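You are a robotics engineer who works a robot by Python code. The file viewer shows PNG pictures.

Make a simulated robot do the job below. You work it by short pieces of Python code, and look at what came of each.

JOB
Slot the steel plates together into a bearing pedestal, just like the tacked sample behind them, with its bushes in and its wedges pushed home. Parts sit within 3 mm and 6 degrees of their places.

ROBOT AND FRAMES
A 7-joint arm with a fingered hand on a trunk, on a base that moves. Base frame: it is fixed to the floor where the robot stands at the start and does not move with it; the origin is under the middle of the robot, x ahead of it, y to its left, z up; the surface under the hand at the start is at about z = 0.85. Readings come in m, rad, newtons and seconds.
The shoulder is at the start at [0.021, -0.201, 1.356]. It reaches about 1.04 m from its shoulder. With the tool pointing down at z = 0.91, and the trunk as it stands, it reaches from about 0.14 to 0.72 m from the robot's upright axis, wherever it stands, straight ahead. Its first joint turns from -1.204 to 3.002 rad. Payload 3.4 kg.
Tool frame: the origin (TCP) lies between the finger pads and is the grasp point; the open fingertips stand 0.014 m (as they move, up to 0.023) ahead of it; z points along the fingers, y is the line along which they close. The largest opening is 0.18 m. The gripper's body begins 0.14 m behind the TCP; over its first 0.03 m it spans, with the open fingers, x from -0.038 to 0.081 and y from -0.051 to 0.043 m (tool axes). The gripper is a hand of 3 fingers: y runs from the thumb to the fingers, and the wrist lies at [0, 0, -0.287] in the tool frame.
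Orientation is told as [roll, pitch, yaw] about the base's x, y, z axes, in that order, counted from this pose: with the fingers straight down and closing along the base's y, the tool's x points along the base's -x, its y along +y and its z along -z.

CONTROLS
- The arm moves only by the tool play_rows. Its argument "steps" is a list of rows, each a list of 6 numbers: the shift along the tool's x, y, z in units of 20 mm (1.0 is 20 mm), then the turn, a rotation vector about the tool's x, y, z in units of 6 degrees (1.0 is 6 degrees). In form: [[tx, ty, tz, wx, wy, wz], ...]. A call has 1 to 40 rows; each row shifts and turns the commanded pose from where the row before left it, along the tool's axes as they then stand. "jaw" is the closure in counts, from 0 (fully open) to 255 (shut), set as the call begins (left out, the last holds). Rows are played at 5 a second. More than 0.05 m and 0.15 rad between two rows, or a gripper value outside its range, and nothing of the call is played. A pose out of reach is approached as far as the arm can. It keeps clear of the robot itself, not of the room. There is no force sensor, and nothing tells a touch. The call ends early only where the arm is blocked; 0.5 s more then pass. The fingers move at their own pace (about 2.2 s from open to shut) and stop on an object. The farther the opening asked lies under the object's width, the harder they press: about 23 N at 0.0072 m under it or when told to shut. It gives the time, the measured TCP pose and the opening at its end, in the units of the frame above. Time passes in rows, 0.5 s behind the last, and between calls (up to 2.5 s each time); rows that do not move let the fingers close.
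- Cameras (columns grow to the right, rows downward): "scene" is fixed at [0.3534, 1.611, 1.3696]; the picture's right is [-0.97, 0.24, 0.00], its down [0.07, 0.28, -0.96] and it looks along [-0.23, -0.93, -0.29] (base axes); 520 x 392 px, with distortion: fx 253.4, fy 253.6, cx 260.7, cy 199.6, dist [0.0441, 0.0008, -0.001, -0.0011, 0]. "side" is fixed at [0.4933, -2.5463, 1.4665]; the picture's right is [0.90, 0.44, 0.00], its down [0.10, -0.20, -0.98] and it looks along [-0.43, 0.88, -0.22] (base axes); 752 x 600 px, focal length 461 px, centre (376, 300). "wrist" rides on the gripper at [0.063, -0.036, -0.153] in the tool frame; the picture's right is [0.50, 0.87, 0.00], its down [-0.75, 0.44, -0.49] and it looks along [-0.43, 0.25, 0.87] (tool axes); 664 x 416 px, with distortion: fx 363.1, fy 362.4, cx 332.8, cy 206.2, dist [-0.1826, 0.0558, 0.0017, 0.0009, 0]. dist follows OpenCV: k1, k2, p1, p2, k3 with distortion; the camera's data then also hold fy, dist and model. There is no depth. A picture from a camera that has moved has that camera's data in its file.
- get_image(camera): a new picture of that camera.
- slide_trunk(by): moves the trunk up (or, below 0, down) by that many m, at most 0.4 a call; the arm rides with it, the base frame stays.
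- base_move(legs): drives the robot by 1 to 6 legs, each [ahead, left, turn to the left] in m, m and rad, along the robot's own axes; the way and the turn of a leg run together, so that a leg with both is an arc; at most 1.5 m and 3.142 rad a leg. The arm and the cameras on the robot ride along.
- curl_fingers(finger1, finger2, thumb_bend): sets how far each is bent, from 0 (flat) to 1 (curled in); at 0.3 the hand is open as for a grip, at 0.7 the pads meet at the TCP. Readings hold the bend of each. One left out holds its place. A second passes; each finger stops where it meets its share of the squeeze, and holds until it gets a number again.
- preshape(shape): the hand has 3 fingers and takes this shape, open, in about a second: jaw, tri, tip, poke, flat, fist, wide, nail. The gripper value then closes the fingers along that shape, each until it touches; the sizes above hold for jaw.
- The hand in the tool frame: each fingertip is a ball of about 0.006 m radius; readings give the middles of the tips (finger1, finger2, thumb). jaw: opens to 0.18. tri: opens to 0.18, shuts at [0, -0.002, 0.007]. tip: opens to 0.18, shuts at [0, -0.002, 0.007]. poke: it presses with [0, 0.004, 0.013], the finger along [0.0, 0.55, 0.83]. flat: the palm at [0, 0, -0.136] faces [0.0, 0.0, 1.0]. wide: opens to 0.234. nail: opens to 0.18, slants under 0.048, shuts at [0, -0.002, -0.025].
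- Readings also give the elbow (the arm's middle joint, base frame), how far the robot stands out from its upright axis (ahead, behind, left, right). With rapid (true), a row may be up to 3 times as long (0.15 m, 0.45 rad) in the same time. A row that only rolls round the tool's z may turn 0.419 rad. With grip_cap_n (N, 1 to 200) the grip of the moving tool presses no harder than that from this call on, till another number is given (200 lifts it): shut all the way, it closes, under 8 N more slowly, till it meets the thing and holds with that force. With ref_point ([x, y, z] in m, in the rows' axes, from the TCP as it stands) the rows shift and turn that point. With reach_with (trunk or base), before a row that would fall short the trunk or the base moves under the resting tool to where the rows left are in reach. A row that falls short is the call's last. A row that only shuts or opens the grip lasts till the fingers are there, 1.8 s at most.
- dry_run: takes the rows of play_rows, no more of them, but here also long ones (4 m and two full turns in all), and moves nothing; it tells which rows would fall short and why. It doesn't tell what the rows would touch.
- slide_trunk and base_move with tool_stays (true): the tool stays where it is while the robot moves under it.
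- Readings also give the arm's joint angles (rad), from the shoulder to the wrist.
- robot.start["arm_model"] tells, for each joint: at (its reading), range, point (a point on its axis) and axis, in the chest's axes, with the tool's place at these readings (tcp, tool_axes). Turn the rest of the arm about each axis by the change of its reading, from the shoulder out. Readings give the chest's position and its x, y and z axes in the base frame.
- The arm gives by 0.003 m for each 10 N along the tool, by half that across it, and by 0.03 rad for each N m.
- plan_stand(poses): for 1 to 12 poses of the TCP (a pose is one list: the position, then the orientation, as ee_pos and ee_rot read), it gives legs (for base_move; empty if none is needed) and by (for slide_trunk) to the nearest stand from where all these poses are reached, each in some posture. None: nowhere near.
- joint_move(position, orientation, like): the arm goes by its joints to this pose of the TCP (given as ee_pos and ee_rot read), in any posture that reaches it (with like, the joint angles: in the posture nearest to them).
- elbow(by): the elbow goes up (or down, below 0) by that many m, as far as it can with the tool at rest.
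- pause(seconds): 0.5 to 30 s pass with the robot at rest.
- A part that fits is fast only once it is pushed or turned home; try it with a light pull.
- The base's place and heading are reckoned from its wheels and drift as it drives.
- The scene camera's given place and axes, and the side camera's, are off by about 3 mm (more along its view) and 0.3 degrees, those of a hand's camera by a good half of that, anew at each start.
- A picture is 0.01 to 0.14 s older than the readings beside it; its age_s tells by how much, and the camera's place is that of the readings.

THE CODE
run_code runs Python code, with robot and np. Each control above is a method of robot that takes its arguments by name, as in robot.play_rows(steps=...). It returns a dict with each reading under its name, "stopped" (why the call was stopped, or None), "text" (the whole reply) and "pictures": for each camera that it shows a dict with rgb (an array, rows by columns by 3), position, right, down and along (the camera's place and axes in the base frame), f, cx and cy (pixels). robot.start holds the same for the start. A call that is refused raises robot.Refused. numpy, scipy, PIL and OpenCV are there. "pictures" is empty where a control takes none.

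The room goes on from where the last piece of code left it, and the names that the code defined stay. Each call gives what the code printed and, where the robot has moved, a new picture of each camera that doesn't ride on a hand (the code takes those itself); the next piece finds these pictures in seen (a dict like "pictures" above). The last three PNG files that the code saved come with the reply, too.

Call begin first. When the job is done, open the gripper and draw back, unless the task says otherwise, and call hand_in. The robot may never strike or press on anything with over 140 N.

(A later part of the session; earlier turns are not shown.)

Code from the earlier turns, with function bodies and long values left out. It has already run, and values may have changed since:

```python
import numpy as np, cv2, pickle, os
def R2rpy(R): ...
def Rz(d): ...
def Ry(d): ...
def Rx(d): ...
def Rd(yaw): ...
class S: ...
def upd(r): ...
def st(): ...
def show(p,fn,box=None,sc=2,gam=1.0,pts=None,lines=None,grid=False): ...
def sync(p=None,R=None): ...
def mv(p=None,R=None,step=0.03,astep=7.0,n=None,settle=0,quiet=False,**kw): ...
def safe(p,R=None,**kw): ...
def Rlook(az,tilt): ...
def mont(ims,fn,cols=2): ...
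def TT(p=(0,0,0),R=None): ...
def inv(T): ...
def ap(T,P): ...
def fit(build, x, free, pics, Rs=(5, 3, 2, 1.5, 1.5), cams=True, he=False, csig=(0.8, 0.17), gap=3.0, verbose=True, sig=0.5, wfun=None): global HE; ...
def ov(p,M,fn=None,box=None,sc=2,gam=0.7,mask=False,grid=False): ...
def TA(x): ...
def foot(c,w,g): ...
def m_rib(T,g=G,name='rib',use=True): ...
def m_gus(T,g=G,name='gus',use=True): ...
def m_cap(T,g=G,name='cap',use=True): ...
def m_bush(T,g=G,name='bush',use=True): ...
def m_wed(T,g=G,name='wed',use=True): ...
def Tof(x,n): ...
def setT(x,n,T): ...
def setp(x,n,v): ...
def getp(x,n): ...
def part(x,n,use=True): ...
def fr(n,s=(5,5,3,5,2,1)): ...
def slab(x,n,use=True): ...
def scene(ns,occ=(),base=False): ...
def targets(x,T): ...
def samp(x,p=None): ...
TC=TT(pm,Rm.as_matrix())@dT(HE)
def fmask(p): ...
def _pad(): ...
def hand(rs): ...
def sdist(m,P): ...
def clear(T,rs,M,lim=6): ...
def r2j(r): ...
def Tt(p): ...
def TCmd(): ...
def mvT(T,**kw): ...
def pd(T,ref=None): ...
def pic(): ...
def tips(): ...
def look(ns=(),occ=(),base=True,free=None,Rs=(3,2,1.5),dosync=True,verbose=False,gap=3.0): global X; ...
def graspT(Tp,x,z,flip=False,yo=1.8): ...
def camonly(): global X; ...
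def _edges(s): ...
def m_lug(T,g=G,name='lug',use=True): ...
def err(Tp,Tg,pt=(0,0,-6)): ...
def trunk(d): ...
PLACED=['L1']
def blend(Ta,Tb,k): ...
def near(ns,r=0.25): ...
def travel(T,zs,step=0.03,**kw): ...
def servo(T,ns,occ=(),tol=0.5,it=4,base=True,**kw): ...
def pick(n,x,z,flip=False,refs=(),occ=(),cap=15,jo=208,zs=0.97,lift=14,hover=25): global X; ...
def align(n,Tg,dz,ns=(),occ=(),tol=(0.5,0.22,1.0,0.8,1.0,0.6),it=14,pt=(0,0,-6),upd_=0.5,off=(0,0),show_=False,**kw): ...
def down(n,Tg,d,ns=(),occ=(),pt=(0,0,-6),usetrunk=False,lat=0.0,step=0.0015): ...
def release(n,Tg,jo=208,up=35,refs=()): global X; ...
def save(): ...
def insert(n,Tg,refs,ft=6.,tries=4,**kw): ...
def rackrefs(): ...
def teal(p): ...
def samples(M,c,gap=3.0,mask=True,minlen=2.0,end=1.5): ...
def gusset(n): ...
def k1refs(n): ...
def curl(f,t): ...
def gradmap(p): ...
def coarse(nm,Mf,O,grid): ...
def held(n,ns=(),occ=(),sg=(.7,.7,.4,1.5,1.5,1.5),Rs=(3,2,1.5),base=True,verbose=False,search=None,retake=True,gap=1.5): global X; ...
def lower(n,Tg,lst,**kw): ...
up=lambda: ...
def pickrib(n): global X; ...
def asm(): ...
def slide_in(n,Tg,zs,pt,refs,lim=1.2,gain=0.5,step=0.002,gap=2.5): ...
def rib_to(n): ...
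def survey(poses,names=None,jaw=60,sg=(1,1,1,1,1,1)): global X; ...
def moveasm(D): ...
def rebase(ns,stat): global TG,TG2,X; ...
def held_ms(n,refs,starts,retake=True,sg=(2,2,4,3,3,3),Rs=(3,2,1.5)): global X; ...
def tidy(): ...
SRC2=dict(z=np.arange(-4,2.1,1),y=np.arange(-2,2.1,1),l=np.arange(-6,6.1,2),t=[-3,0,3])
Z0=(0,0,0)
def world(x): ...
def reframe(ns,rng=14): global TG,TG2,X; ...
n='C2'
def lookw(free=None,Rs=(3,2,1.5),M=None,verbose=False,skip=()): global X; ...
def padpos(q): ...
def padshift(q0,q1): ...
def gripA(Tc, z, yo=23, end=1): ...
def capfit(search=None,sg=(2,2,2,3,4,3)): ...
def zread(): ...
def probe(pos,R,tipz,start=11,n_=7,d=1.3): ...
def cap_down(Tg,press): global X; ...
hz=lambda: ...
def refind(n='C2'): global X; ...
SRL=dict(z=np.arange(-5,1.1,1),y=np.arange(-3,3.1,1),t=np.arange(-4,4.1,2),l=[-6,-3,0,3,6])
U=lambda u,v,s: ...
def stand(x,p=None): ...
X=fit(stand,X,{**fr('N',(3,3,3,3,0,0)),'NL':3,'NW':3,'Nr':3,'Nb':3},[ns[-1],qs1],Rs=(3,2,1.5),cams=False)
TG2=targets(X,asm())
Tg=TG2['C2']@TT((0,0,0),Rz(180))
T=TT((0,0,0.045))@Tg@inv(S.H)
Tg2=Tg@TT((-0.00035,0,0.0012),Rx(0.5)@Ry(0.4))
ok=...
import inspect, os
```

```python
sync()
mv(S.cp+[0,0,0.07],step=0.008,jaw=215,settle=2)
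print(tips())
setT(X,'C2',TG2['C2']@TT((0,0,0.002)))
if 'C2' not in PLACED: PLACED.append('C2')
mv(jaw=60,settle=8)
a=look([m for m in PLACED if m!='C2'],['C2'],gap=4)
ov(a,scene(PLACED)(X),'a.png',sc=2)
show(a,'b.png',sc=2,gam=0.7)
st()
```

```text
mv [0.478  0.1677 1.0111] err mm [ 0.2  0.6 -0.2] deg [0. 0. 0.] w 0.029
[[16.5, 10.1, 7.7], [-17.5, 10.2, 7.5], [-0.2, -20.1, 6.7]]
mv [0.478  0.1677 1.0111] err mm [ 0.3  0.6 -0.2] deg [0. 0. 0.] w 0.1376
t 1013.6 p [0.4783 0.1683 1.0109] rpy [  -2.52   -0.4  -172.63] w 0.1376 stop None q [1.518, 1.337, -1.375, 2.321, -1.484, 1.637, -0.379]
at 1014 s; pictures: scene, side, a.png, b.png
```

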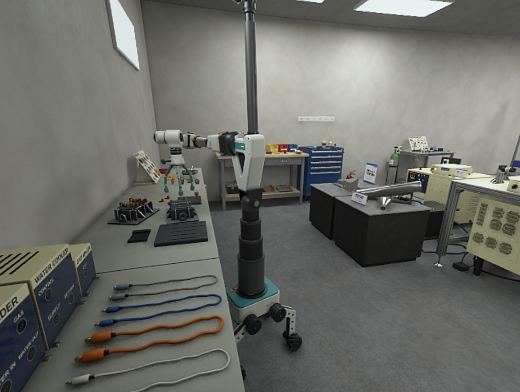

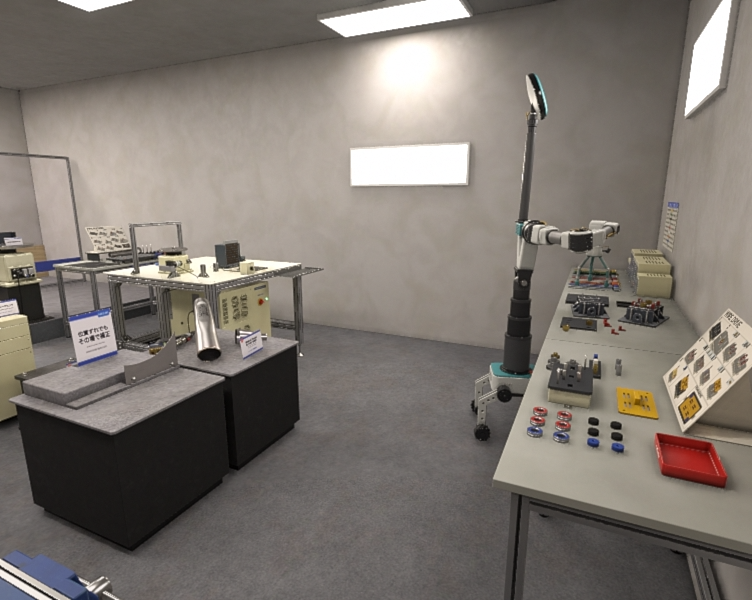

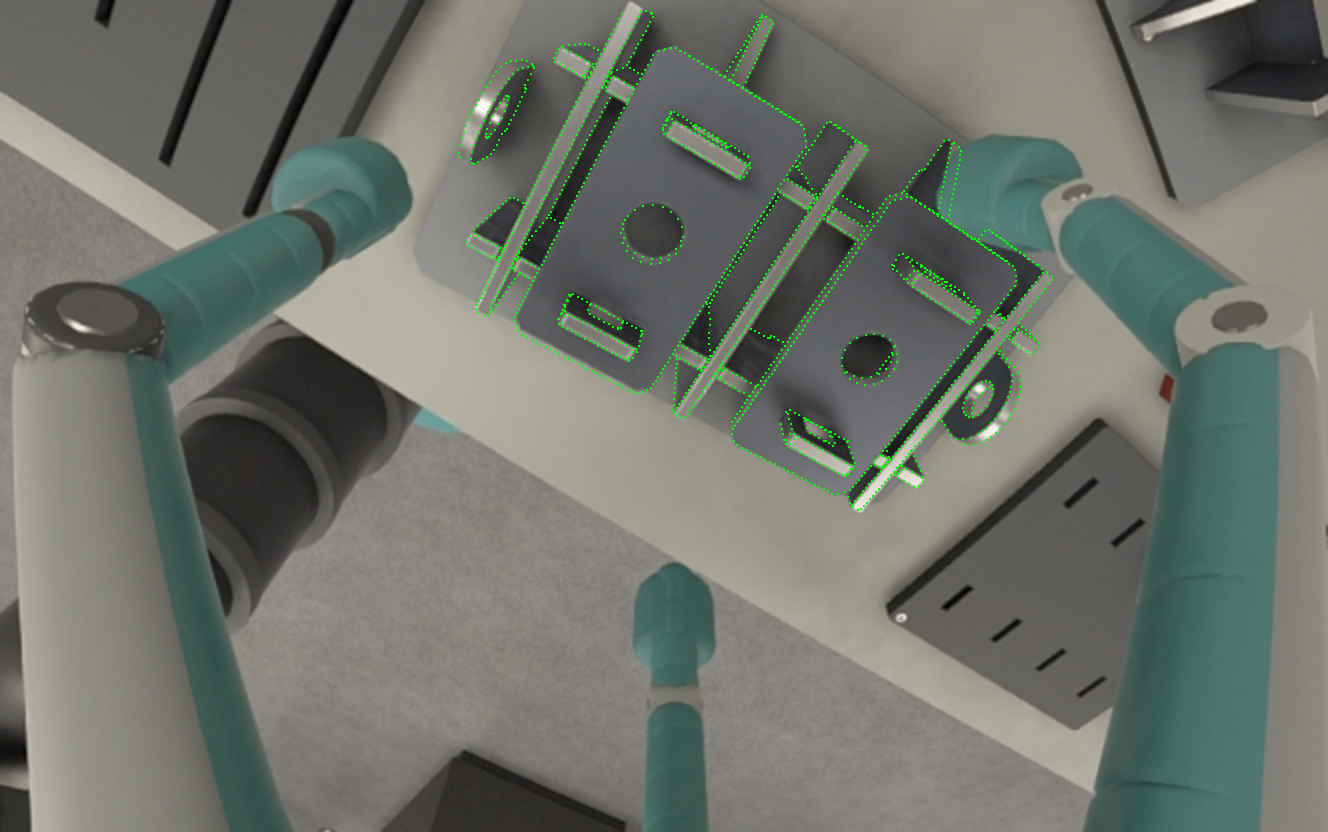

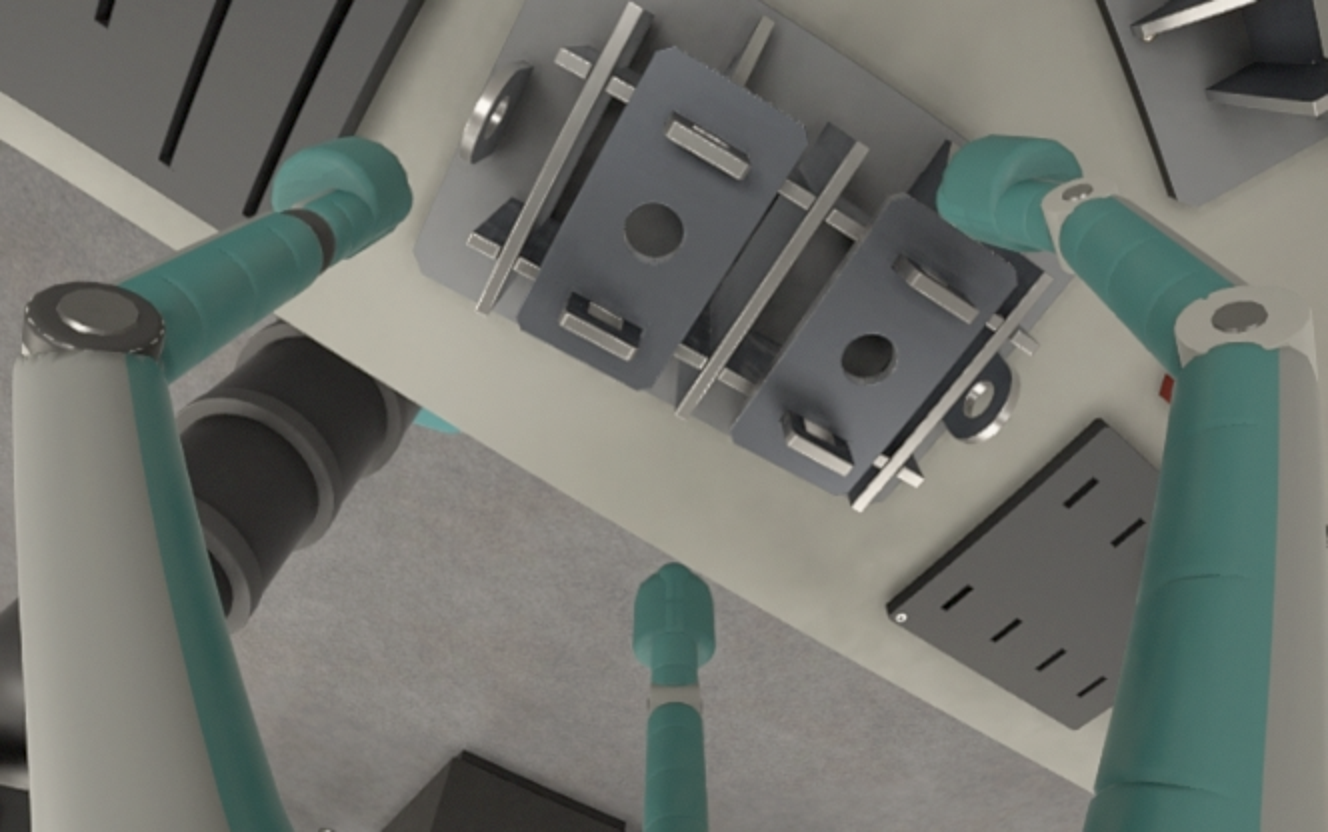

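```python
mv([S.cp[0],S.cp[1],1.08],Rd(150),step=0.02,settle=2)
print(S.r['robot x, y, heading'])
r=upd(robot.base_move(legs=[[-0.10,0,0],[0,0,-0.333]]));print(r['text'][:600]);sync();st();print(S.r['robot x, y, heading'])
```

```text
mv [0.4784 0.1674 1.08  ] err mm [-0.6 -1.2  2.2] deg [ 0.04 -0.16 -0.52] w 0.1376
[0.0982, 0.2967, 0.333]
clock: 1018.1
ee_pos: [0.3193, 0.0152, 1.0808]
ee_rot: [-0.002, 0.003, 2.273]
grip_width: 0.1376
shape: jaw
bend: [0.4, 0.39, 0.4]
fingertips: [[0.0646, 0.0372, 0.008], [-0.0651, 0.0382, 0.0074], [-0.0006, -0.0747, 0.0069]]
joint angles: [1.642, 1.269, -1.299, 2.29, -1.356, 1.799, 0.34]
elbow: [0.172, -0.2946, 1.2838]
trunk travel left (down, up): [-0.375, 0.168]
robot x, y, heading: [0.002, 0.2668, -0.002]
stands out: [0.424, 0.269, 0.267, 0.64]
chest position: [0.0131, 0.26, 1.2683]
chest axes: [[0.9997, -0.002, -0.0262], [0.0022, 1.0, 0.0051], [0.0262, -0.0051, 0.9996]]
t 1018.1 p [0.3193 0.0152 1.0808] rpy [ -0.11   0.17 130.23] w 0.1376 stop None q [1.642, 1.269, -1.299, 2.29, -1.356, 1.799, 0.34]
[0.002, 0.2668, -0.002]
at 1018 s; pictures: scene, side
```

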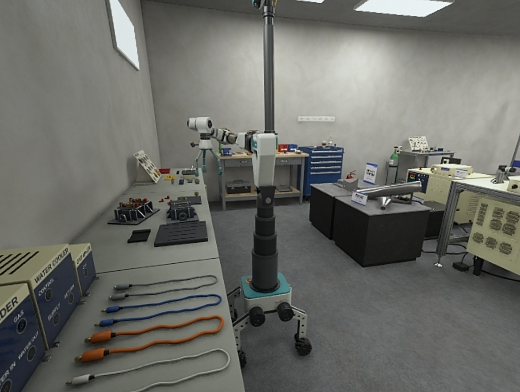

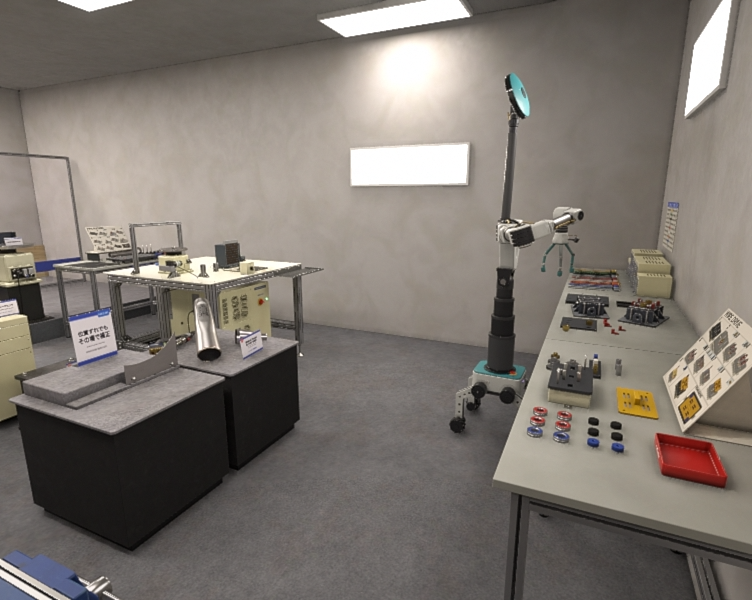

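```python
ns=[]
for pp,R in [([0.45,0.13,1.04],Rd(90)),([0.50,0.02,1.04],Rd(30)),([0.43,0.12,1.02],Rd(-30))]:
    if safe(pp,R,settle=4): ns.append(pic())
reframe(ns)
print(S.stats,pd(TA(X)),S.zt)
mont([ov(q,world(X),sc=1.2) for q in ns],'a.png')
```

```text
mv [0.45 0.13 1.04] err mm [-0.8  0.1  2. ] deg [-0.23 -0.06  0.13] w 0.1376
mv [0.5  0.02 1.04] err mm [0.  1.8 0.4] deg [ 0.06 -0.23 -0.09] w 0.1376
mv [0.43 0.12 1.02] err mm [-0.2 -1.3  0. ] deg [-0.11 -0.07  0.09] w 0.1376
(np.float64(-2.0), np.float64(-2.0), np.float64(-0.5)) 9.851499939412548 4.871243284001696
Dx=-1.45(0.47) Dy=-2.18(0.48) Dz=-0.10(0.43) Da=-0.33(0.10) [(940, 0.34), (1694, 0.29), (1661, 0.29)]
[(940, 0.34), (1694, 0.29), (1661, 0.29)] [482.26 132.85 857.58   0.     0.     7.39] 0.8503465604845879
at 1027 s; pictures: scene, side, a.png
```

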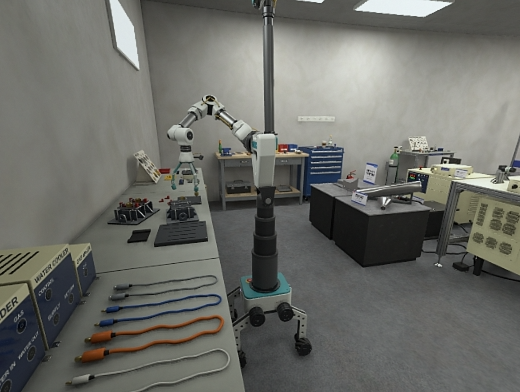

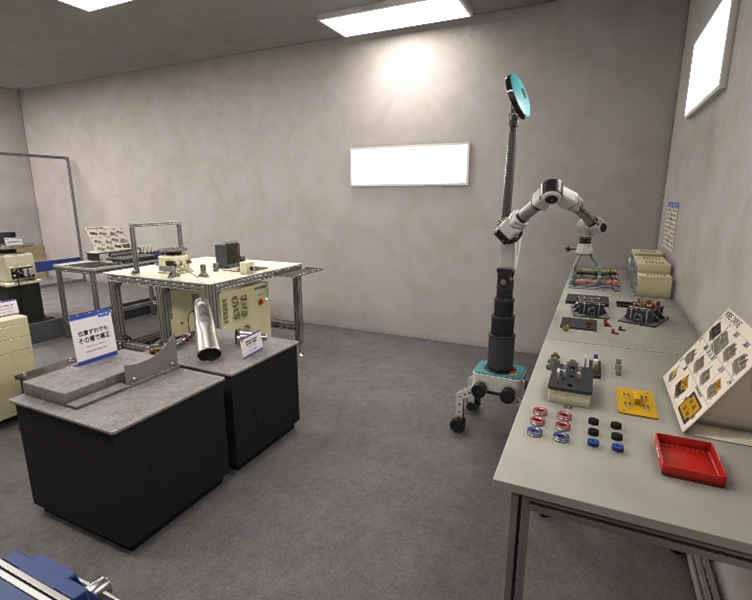

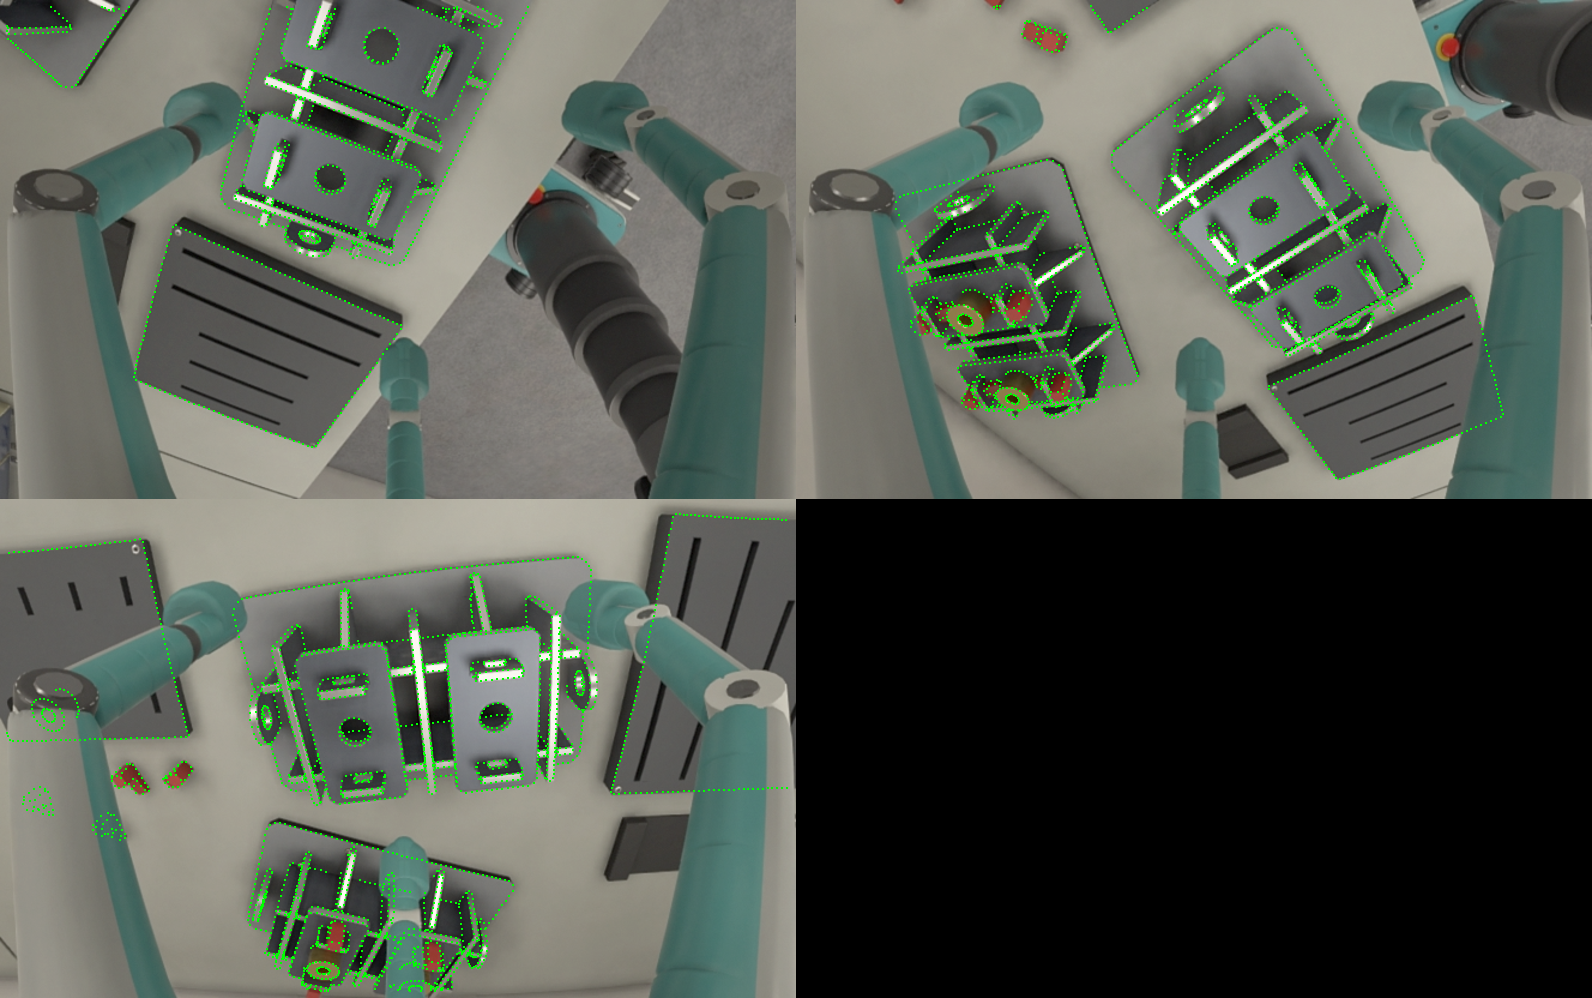

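```python
def viewpose(P,az,tilt,d=0.24,uv=(0,-0.12)):
    R=Rlook(az,tilt);Rc=R@TC[:3,:3];dirc=Rc@np.array([uv[0],uv[1],1]);dirc/=np.linalg.norm(dirc)
    return np.array(P)-dirc*d-R@TC[:3,3],R
P=ap(TG2['C2'],np.array([0,0,0.006]))
ns2=[]
for az,tilt in [(7,28),(97,28),(55,25)]:
    pp,R=viewpose(P,az,tilt,0.25)
    print(az,pp,clear(TT(pp,R),72,world(X),30))
    travel(TT(pp,R),1.02);mv(settle=4,quiet=True)
    ns2.append(look([m for m in PLACED if m!='C2'],['C2'],gap=4))
X=fit(scene(['C2'],[m for m in PLACED if m!='C2']),X,fr('C2',(1,1,2,1,2,2)),ns2+ns,Rs=(4,3,2,1.5),gap=2.5,cams=False)
print(err(Tof(X,'C2'),TG2['C2'],(0,0,0)))
for k,q in enumerate(ns2): show(q,'abc'[k]+'.png',box=(130,40,530,290),sc=3,gam=0.7)
```

```text
7 [0.4171 0.1722 0.9825] {}
NOT [0.4171 0.1722 1.02  ] would fall short: row 1, 2, 3, 4 (row 1: joint 3, 7 at its end (1 is at the shoulder); short by 0.01 m and 0.087 rad; another posture of the arm reach
Traceback (most recent call last):
  File "code94", line 9, in <module>
    travel(TT(pp,R),1.02);mv(settle=4,quiet=True)
    ~~~~~~^^^^^^^^^^^^^^^
AssertionError
at 1027 s; pictures: scene, side
```

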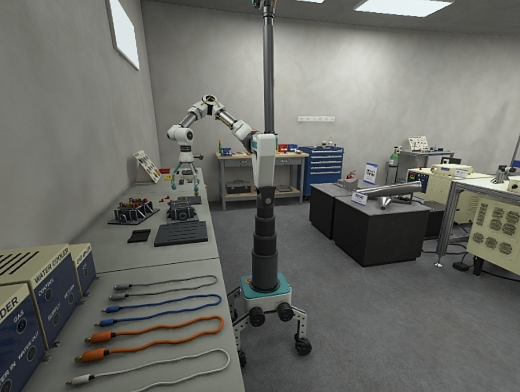

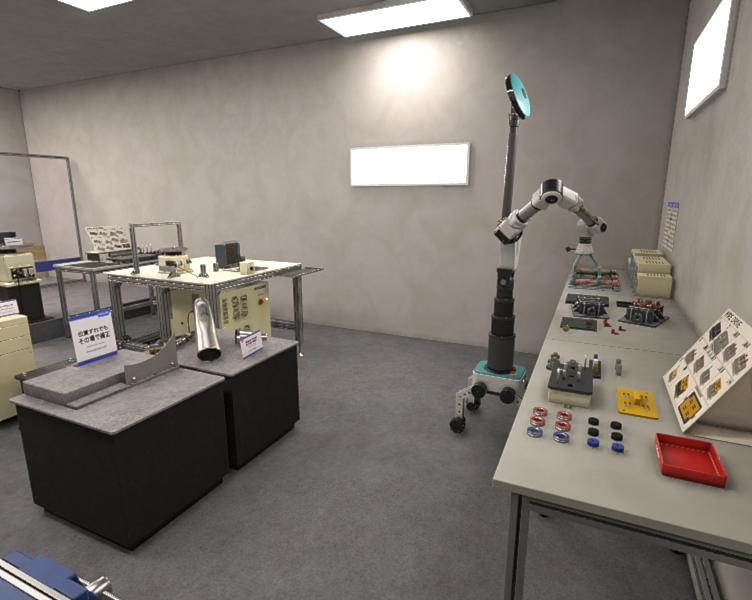

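```python
st()
mv([0.45,0.13,1.03],Rd(60),settle=1);st()
ns2=[]
for az,tilt in [(97,28),(150,25),(187,22),(50,25)]:
    pp,R=viewpose(P,az,tilt,0.25)
    print(az,pp,clear(TT(pp,R),72,world(X),30))
    try: travel(TT(pp,R),1.01)
    except AssertionError: continue
    mv(settle=4,quiet=True);st()
    ns2.append(look([m for m in PLACED if m!='C2'],['C2'],gap=4))
X=fit(scene(['C2'],[m for m in PLACED if m!='C2']),X,fr('C2',(1,1,2,1,2,2)),ns2+ns,Rs=(4,3,2,1.5),gap=2.5,cams=False)
print(err(Tof(X,'C2'),TG2['C2'],(0,0,0)))
for k,q in enumerate(ns2[:3]): show(q,'abc'[k]+'.png',box=(130,40,530,290),sc=3,gam=0.7)
```

```text
t 1027.2 p [0.4298 0.1187 1.02  ] rpy [ -0.06  -0.11 -29.91] w 0.1376 stop None q [2.419, 0.621, -2.524, 2.012, -1.075, 1.014, 3.016]
mv [0.45 0.13 1.03] err mm [0.6 1.2 0.2] deg [ 0.15 -0.09 -0.18] w 0.1376
t 1030.3 p [0.4506 0.1312 1.0302] rpy [ 0.   -0.17 59.82] w 0.1376 stop None q [2.121, 0.757, -2.1, 1.925, -1.267, 1.309, 1.555]
97 [0.4819 0.1183 0.9825] {'f1:S1': 25.6, 'f1:C1': 29.0, 'th:S2': 21.4, 'th:C1': 27.8}
t 1034.1 p [0.4822 0.1183 0.9818] rpy [ 15.18 -24.01  63.37] w 0.1376 stop None q [1.796, 1.052, -2.005, 1.778, -1.059, 1.068, 0.923]
150 [0.5243 0.1479 0.9855] {'f1:S2': 14.4}
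t 1039.1 p [0.5219 0.1489 0.9861] rpy [ 13.01 -21.54 117.63] w 0.1376 stop None q [1.73, 0.635, -1.916, 1.311, -1.002, 1.529, 0.056]
187 [0.5293 0.1823 0.9884] {}
t 1043.6 p [0.5298 0.1832 0.9884] rpy [ 11.23 -18.79 155.04] w 0.1376 stop None q [1.726, 0.417, -1.88, 1.199, -1.148, 1.686, -0.435]
50 [0.4388 0.1356 0.9855] {'th:S1': 16.0}
t 1051.2 p [0.4373 0.1355 0.9881] rpy [ 12.89 -21.6   17.42] w 0.1376 stop None q [1.948, 1.129, -2.026, 2.222, -1.634, 0.951, 2.318]
C2x=476.63(0.04) C2y=177.55(0.04) C2z=917.53(0.06) C2a=7.14(0.07) C2l=1.70(0.12) C2t=-0.11(0.08) [(241, 0.26), (272, 0.43), (235, 0.46), (256, 0.33), (240, 0.29), (209, 0.19), (274, 0.34)]
[ 0.21 -0.14 -0.05  1.7  -0.12 -0.31]
at 1051 s; pictures: scene, side, a.png, b.png, c.png
```

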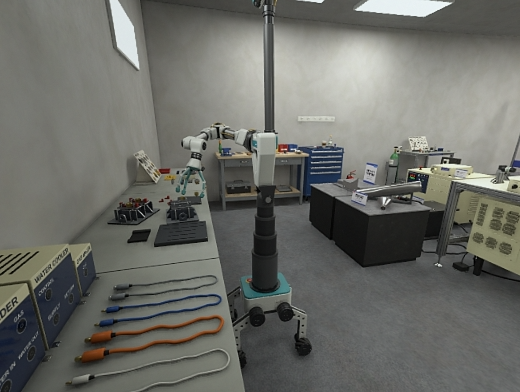

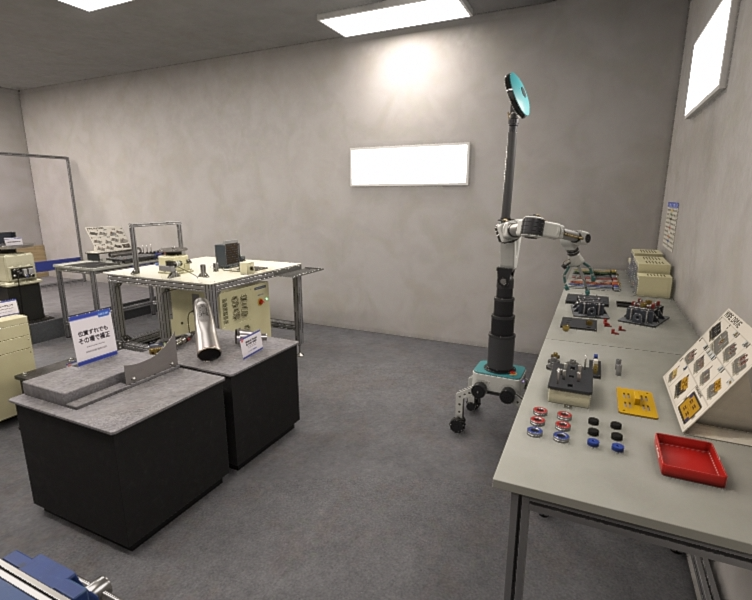

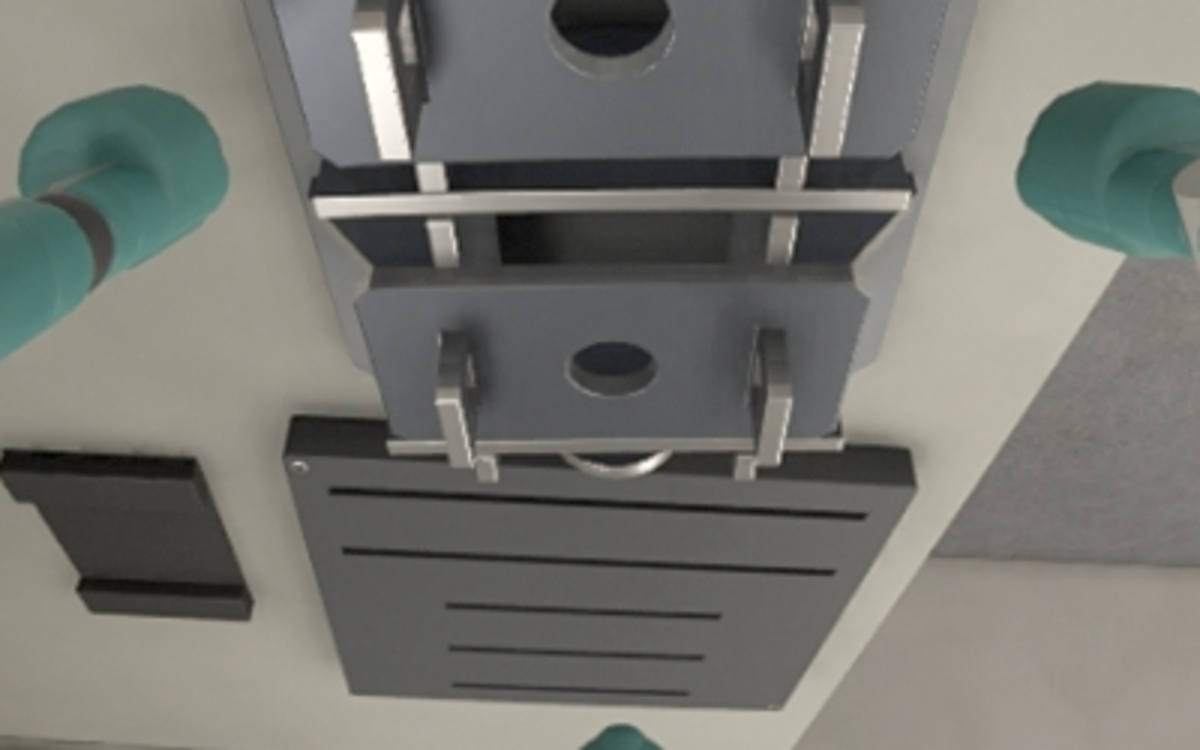

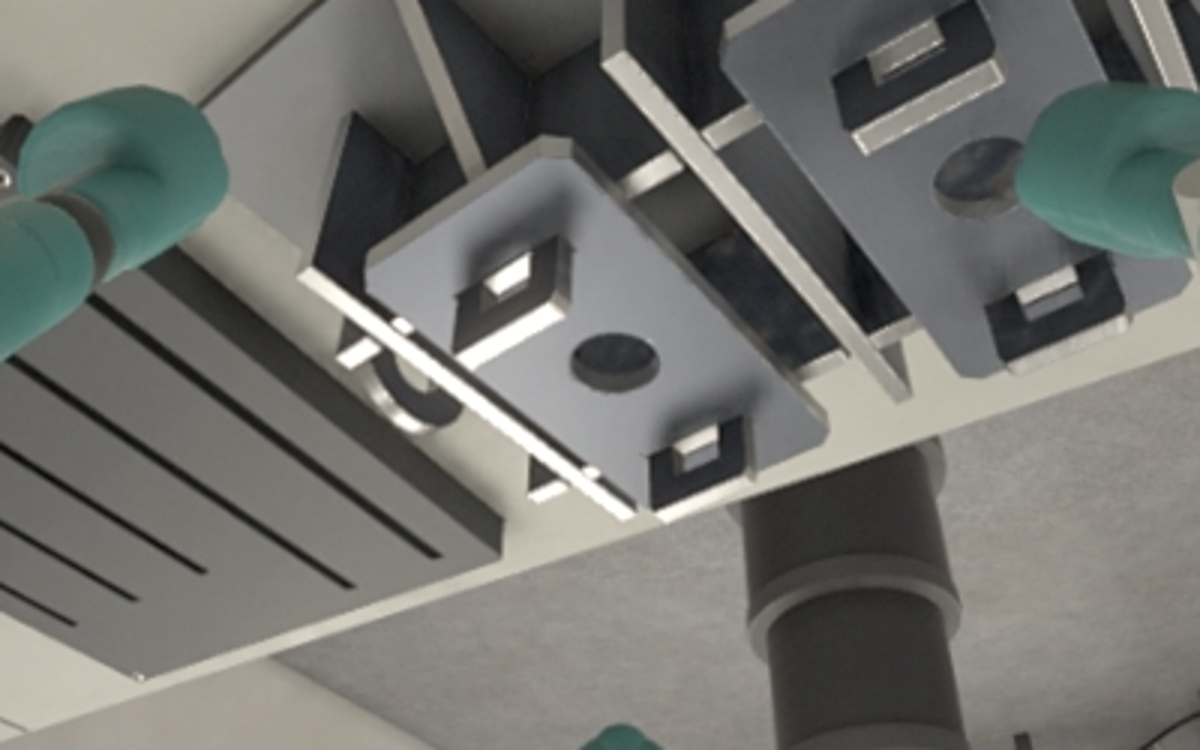

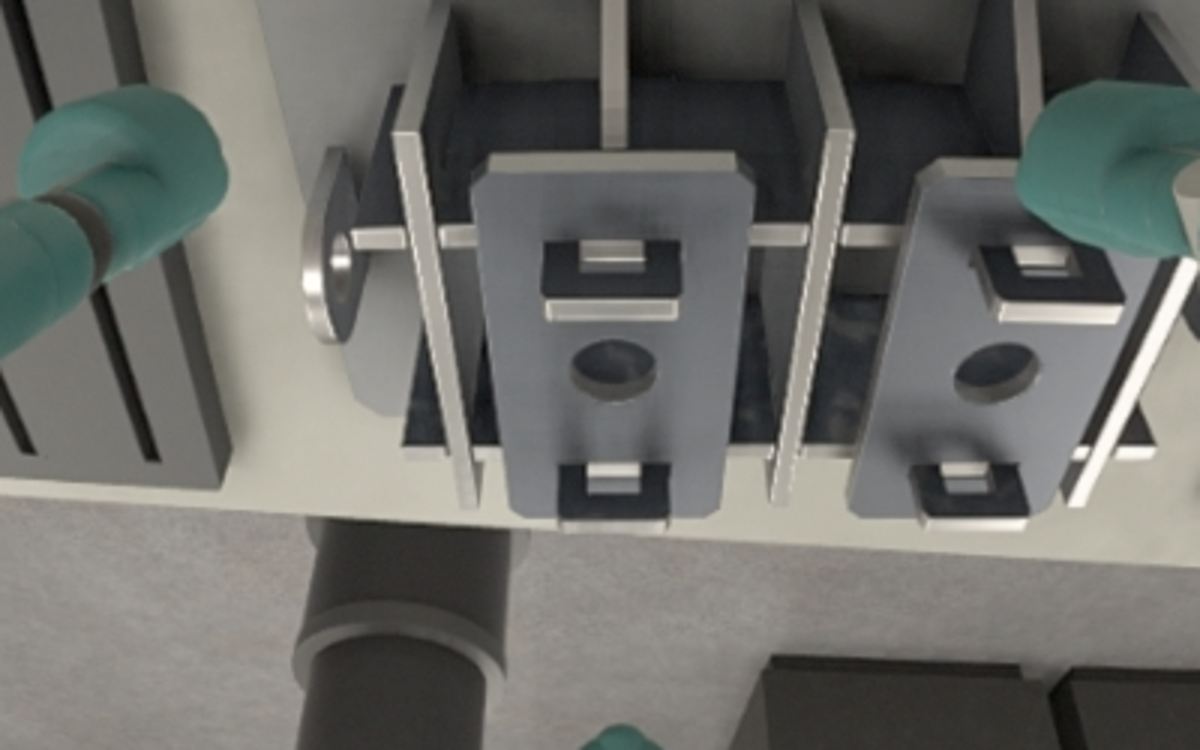

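```python
for m in ['C1','C2']:
    X[m+'z']=X['bz']+60;X[m+'l']=0.;X[m+'t']=0.
tidy();save()
mv(S.cp+[0,0,0.05],quiet=True)
Wn=['W1','W2','W3','W4']
P=np.array([0.585,-0.15,0.86])
nsw=[]
for az,tilt,Pq,d in [(60,0,[0.575,-0.12,0.86],0.25),(100,25,[0.585,-0.15,0.86],0.27),(170,20,[0.585,-0.16,0.86],0.27),(10,15,[0.585,-0.16,0.86],0.27)]:
    pp,R=viewpose(Pq,az,tilt,d)
    print(az,pp,clear(TT(pp,R),72,world(X),30))
    try: travel(TT(pp,R),1.02 if not nsw else 0.99)
    except AssertionError: continue
    mv(settle=4,quiet=True);st()
    nsw.append(lookw(skip=Wn))
f={}
for m in Wn: f.update(fr(m,(2,2,0,3,0,0)));X[m+'z']=S.zt*1000;X[m+'l']=0.;X[m+'t']=0.
X=fit(lambda x,p:scene(Wn+['K2','B1','B2'])(x),X,f,nsw,Rs=(4,3,2,1.5),gap=2)
print({k:round(X[k],2) for k in ['WW','WL','WH','Wr','Wm','Wx','We']})
mont([ov(q,world(X),sc=1.2) for q in nsw],'a.png')
show(nsw[1],'b.png',box=(160,30,500,290),sc=3.5,gam=0.8)
show(nsw[0],'c.png',box=(160,30,500,290),sc=3.5,gam=0.8)
```

```text
60 [ 0.561  -0.1407  0.94  ] {}
t 1057.7 p [ 0.5618 -0.1389  0.9404] rpy [ 0.    0.11 30.19] w 0.1376 stop None q [1.871, 1.068, -2.093, 1.401, -1.396, 1.323, 1.319]
100 [ 0.5955 -0.2204  0.9354] {}
t 1064.0 p [ 0.5943 -0.22    0.9351] rpy [ 13.06 -21.08  67.55] w 0.1376 stop None q [1.557, 0.976, -1.895, 0.648, -0.932, 1.569, -0.054]
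170 [ 0.648  -0.173   0.9413] {}
NOT [ 0.648 -0.173  0.99 ] would fall short: row 5, 6, 7, 8, 9 (row 5: joint 3, 4 at its end (1 is at the shoulder); short by 0.005 m and 0.07 rad; the last pose is in reach wit
10 [ 0.5286 -0.1681  0.9466] {}
t 1070.8 p [ 0.5281 -0.1664  0.949 ] rpy [  7.56 -12.83 -21.2 ] w 0.1376 stop None q [1.833, 1.395, -1.936, 1.707, -1.592, 1.178, 2.238]
W1x=563.14(0.12) W1y=-79.65(0.14) W1a=-51.35(0.43) W2x=565.50(0.10) W2y=-136.97(0.11) W2a=17.61(0.40) W3x=626.11(0.13) W3y=-181.34(0.13) W3a=8.48(0.36) W4x=596.21(0.12) W4y=-251.17(0.12) W4a=-11.21(0.30) [(643, 0.15), (741, 0.2), (574, 0.19)]
{'WW': 12.0, 'WL': 26.0, 'WH': 22.0, 'Wr': 8.0, 'Wm': 8.0, 'Wx': 14.0, 'We': 4.6}
at 1071 s; pictures: scene, side, a.png, b.png, c.png
```

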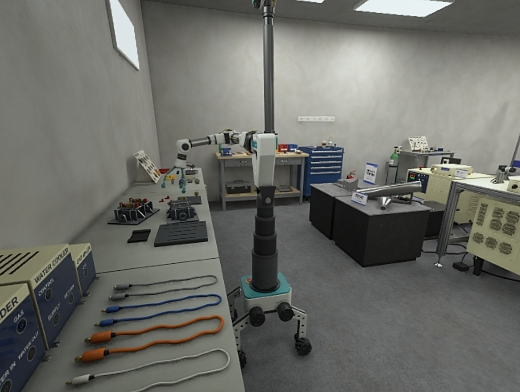

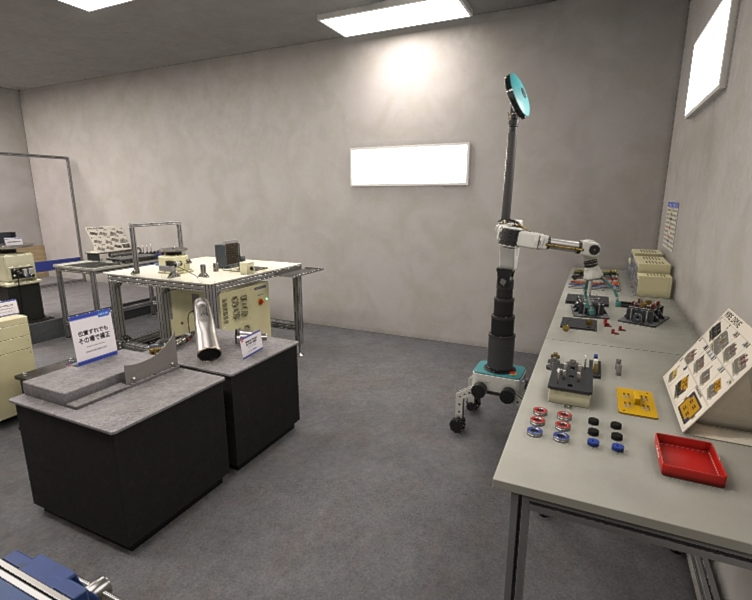

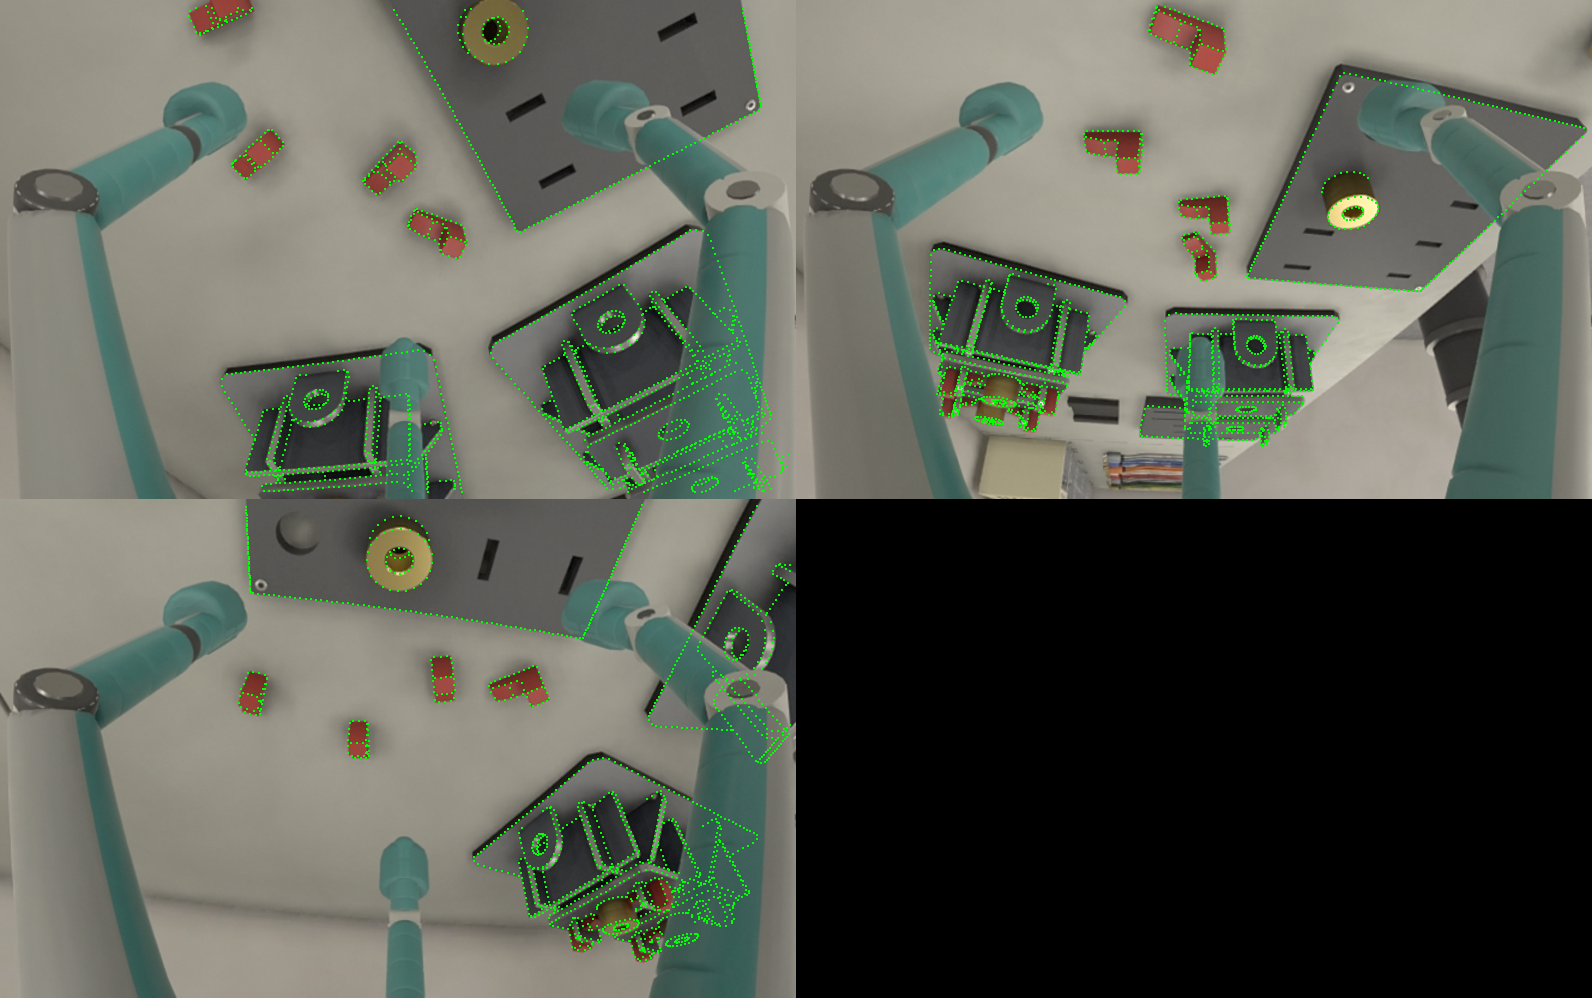

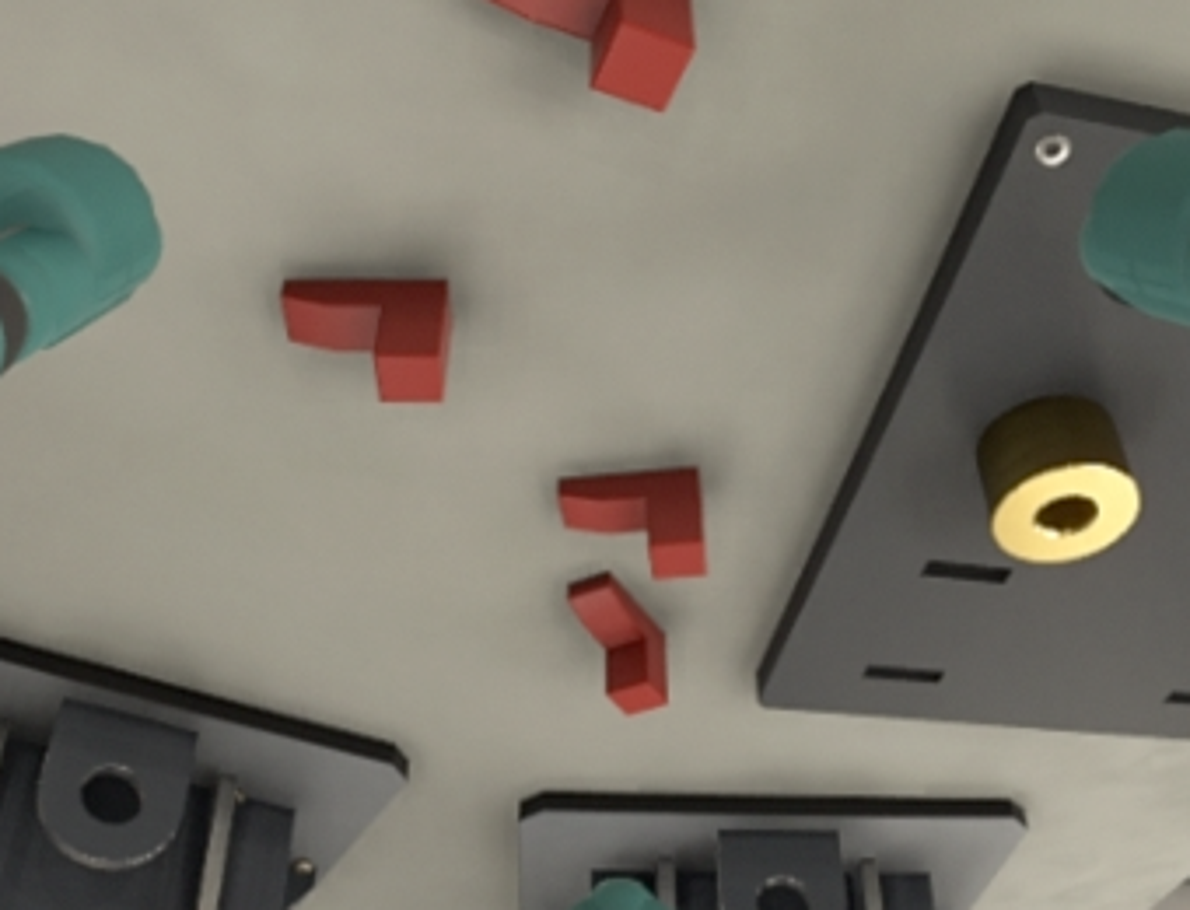

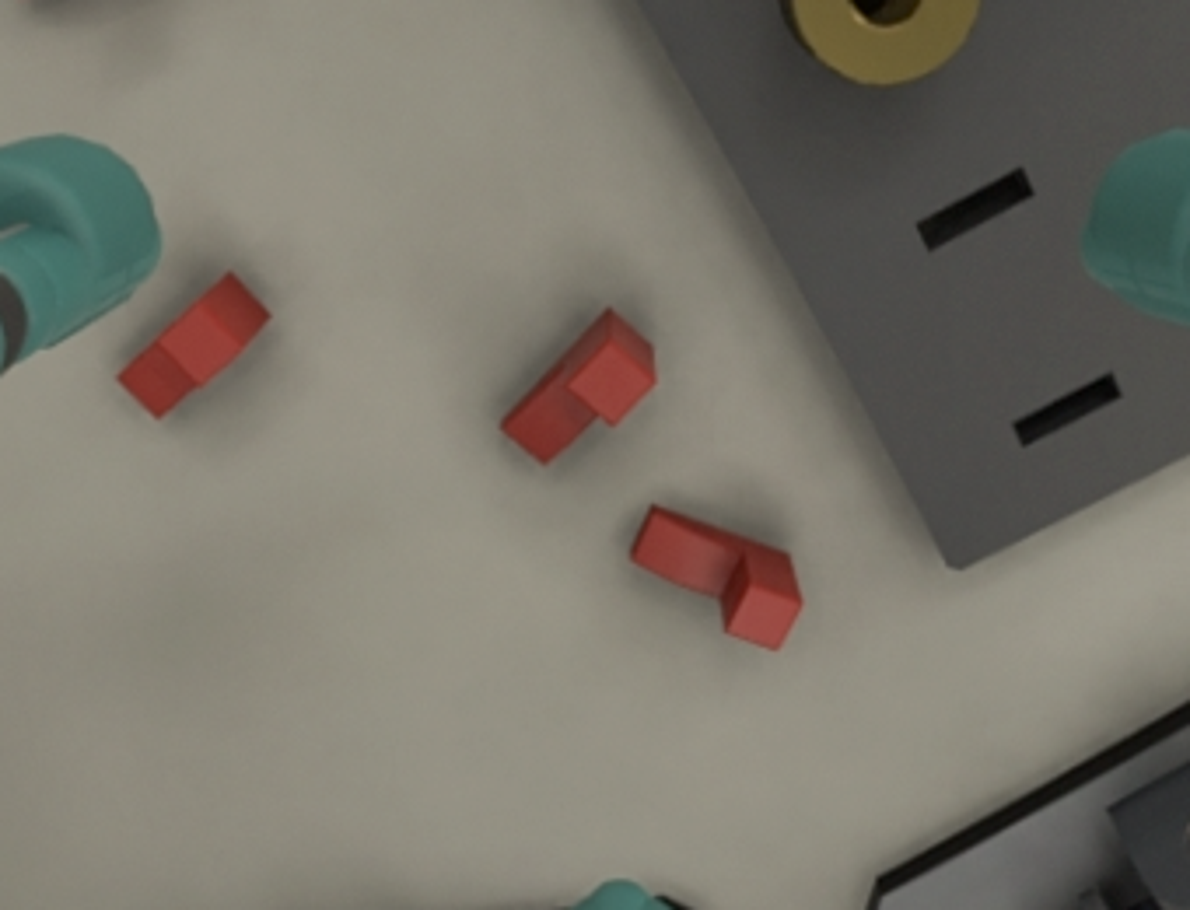

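```python
def graspW(Tw,h=16.0,xo=1.4):
    return Tw@TT(np.array([xo,0,h+6.8])/1000,Rd(30))
def approachW(n,jo=205,h=16.0):
    up=lambda:TT(Tof(X,n)[:3,3],Rz(X[n+'a']))
    T=graspW(up(),h);print(clear(T,24.5,[m for m in world(X) if m.name!=n],8))
    travel(TT((0,0,0.02))@T,0.96 if S.cp[1]<-0.05 else 1.0,jaw=jo)
    mv(settle=4,quiet=True)
    lookw(free=fr(n,(1,1,0,2,0,0)),verbose=True)
    for i in range(6):
        T=graspW(up(),h)
        mvT(T if i==0 else blend(TCmd(),T,0.7),step=0.005,settle=3,quiet=True)
        lookw(free=fr(n,(.5,.5,0,1,0,0)));e=err(graspW(up(),h),TCmd(),(0,0,6.8));print(i,e,S.stats)
        if (np.abs(e[:3])<[.4,.4,1.0]).all():break
    print(tips())
n='W1'
approachW(n)
ov(S.pic,world(X),'a.png',box=(200,60,470,270),sc=4.5,mask=True);st()
```

```text
{'f1:table': 7.6, 'f2:table': 7.6, 'th:table': 7.6}
W1x=563.05(0.95) W1y=-79.62(0.94) W1a=-51.40(1.97) [(828, 0.31)]
0 [-0.18  0.32 -0.58 -0.01  0.04 -0.12] [(795, 0.24)]
[[19.7, 11.8, 7.1], [-20.2, 11.8, 8.5], [0.4, -23.8, 6.5]]
t 1078.2 p [ 0.5633 -0.0812  0.8726] rpy [ -0.     0.34 -21.54] w 0.0351 stop None q [1.644, 0.993, -1.939, 1.422, -1.494, 1.258, 2.358]
at 1078 s; pictures: scene, side, a.png
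```

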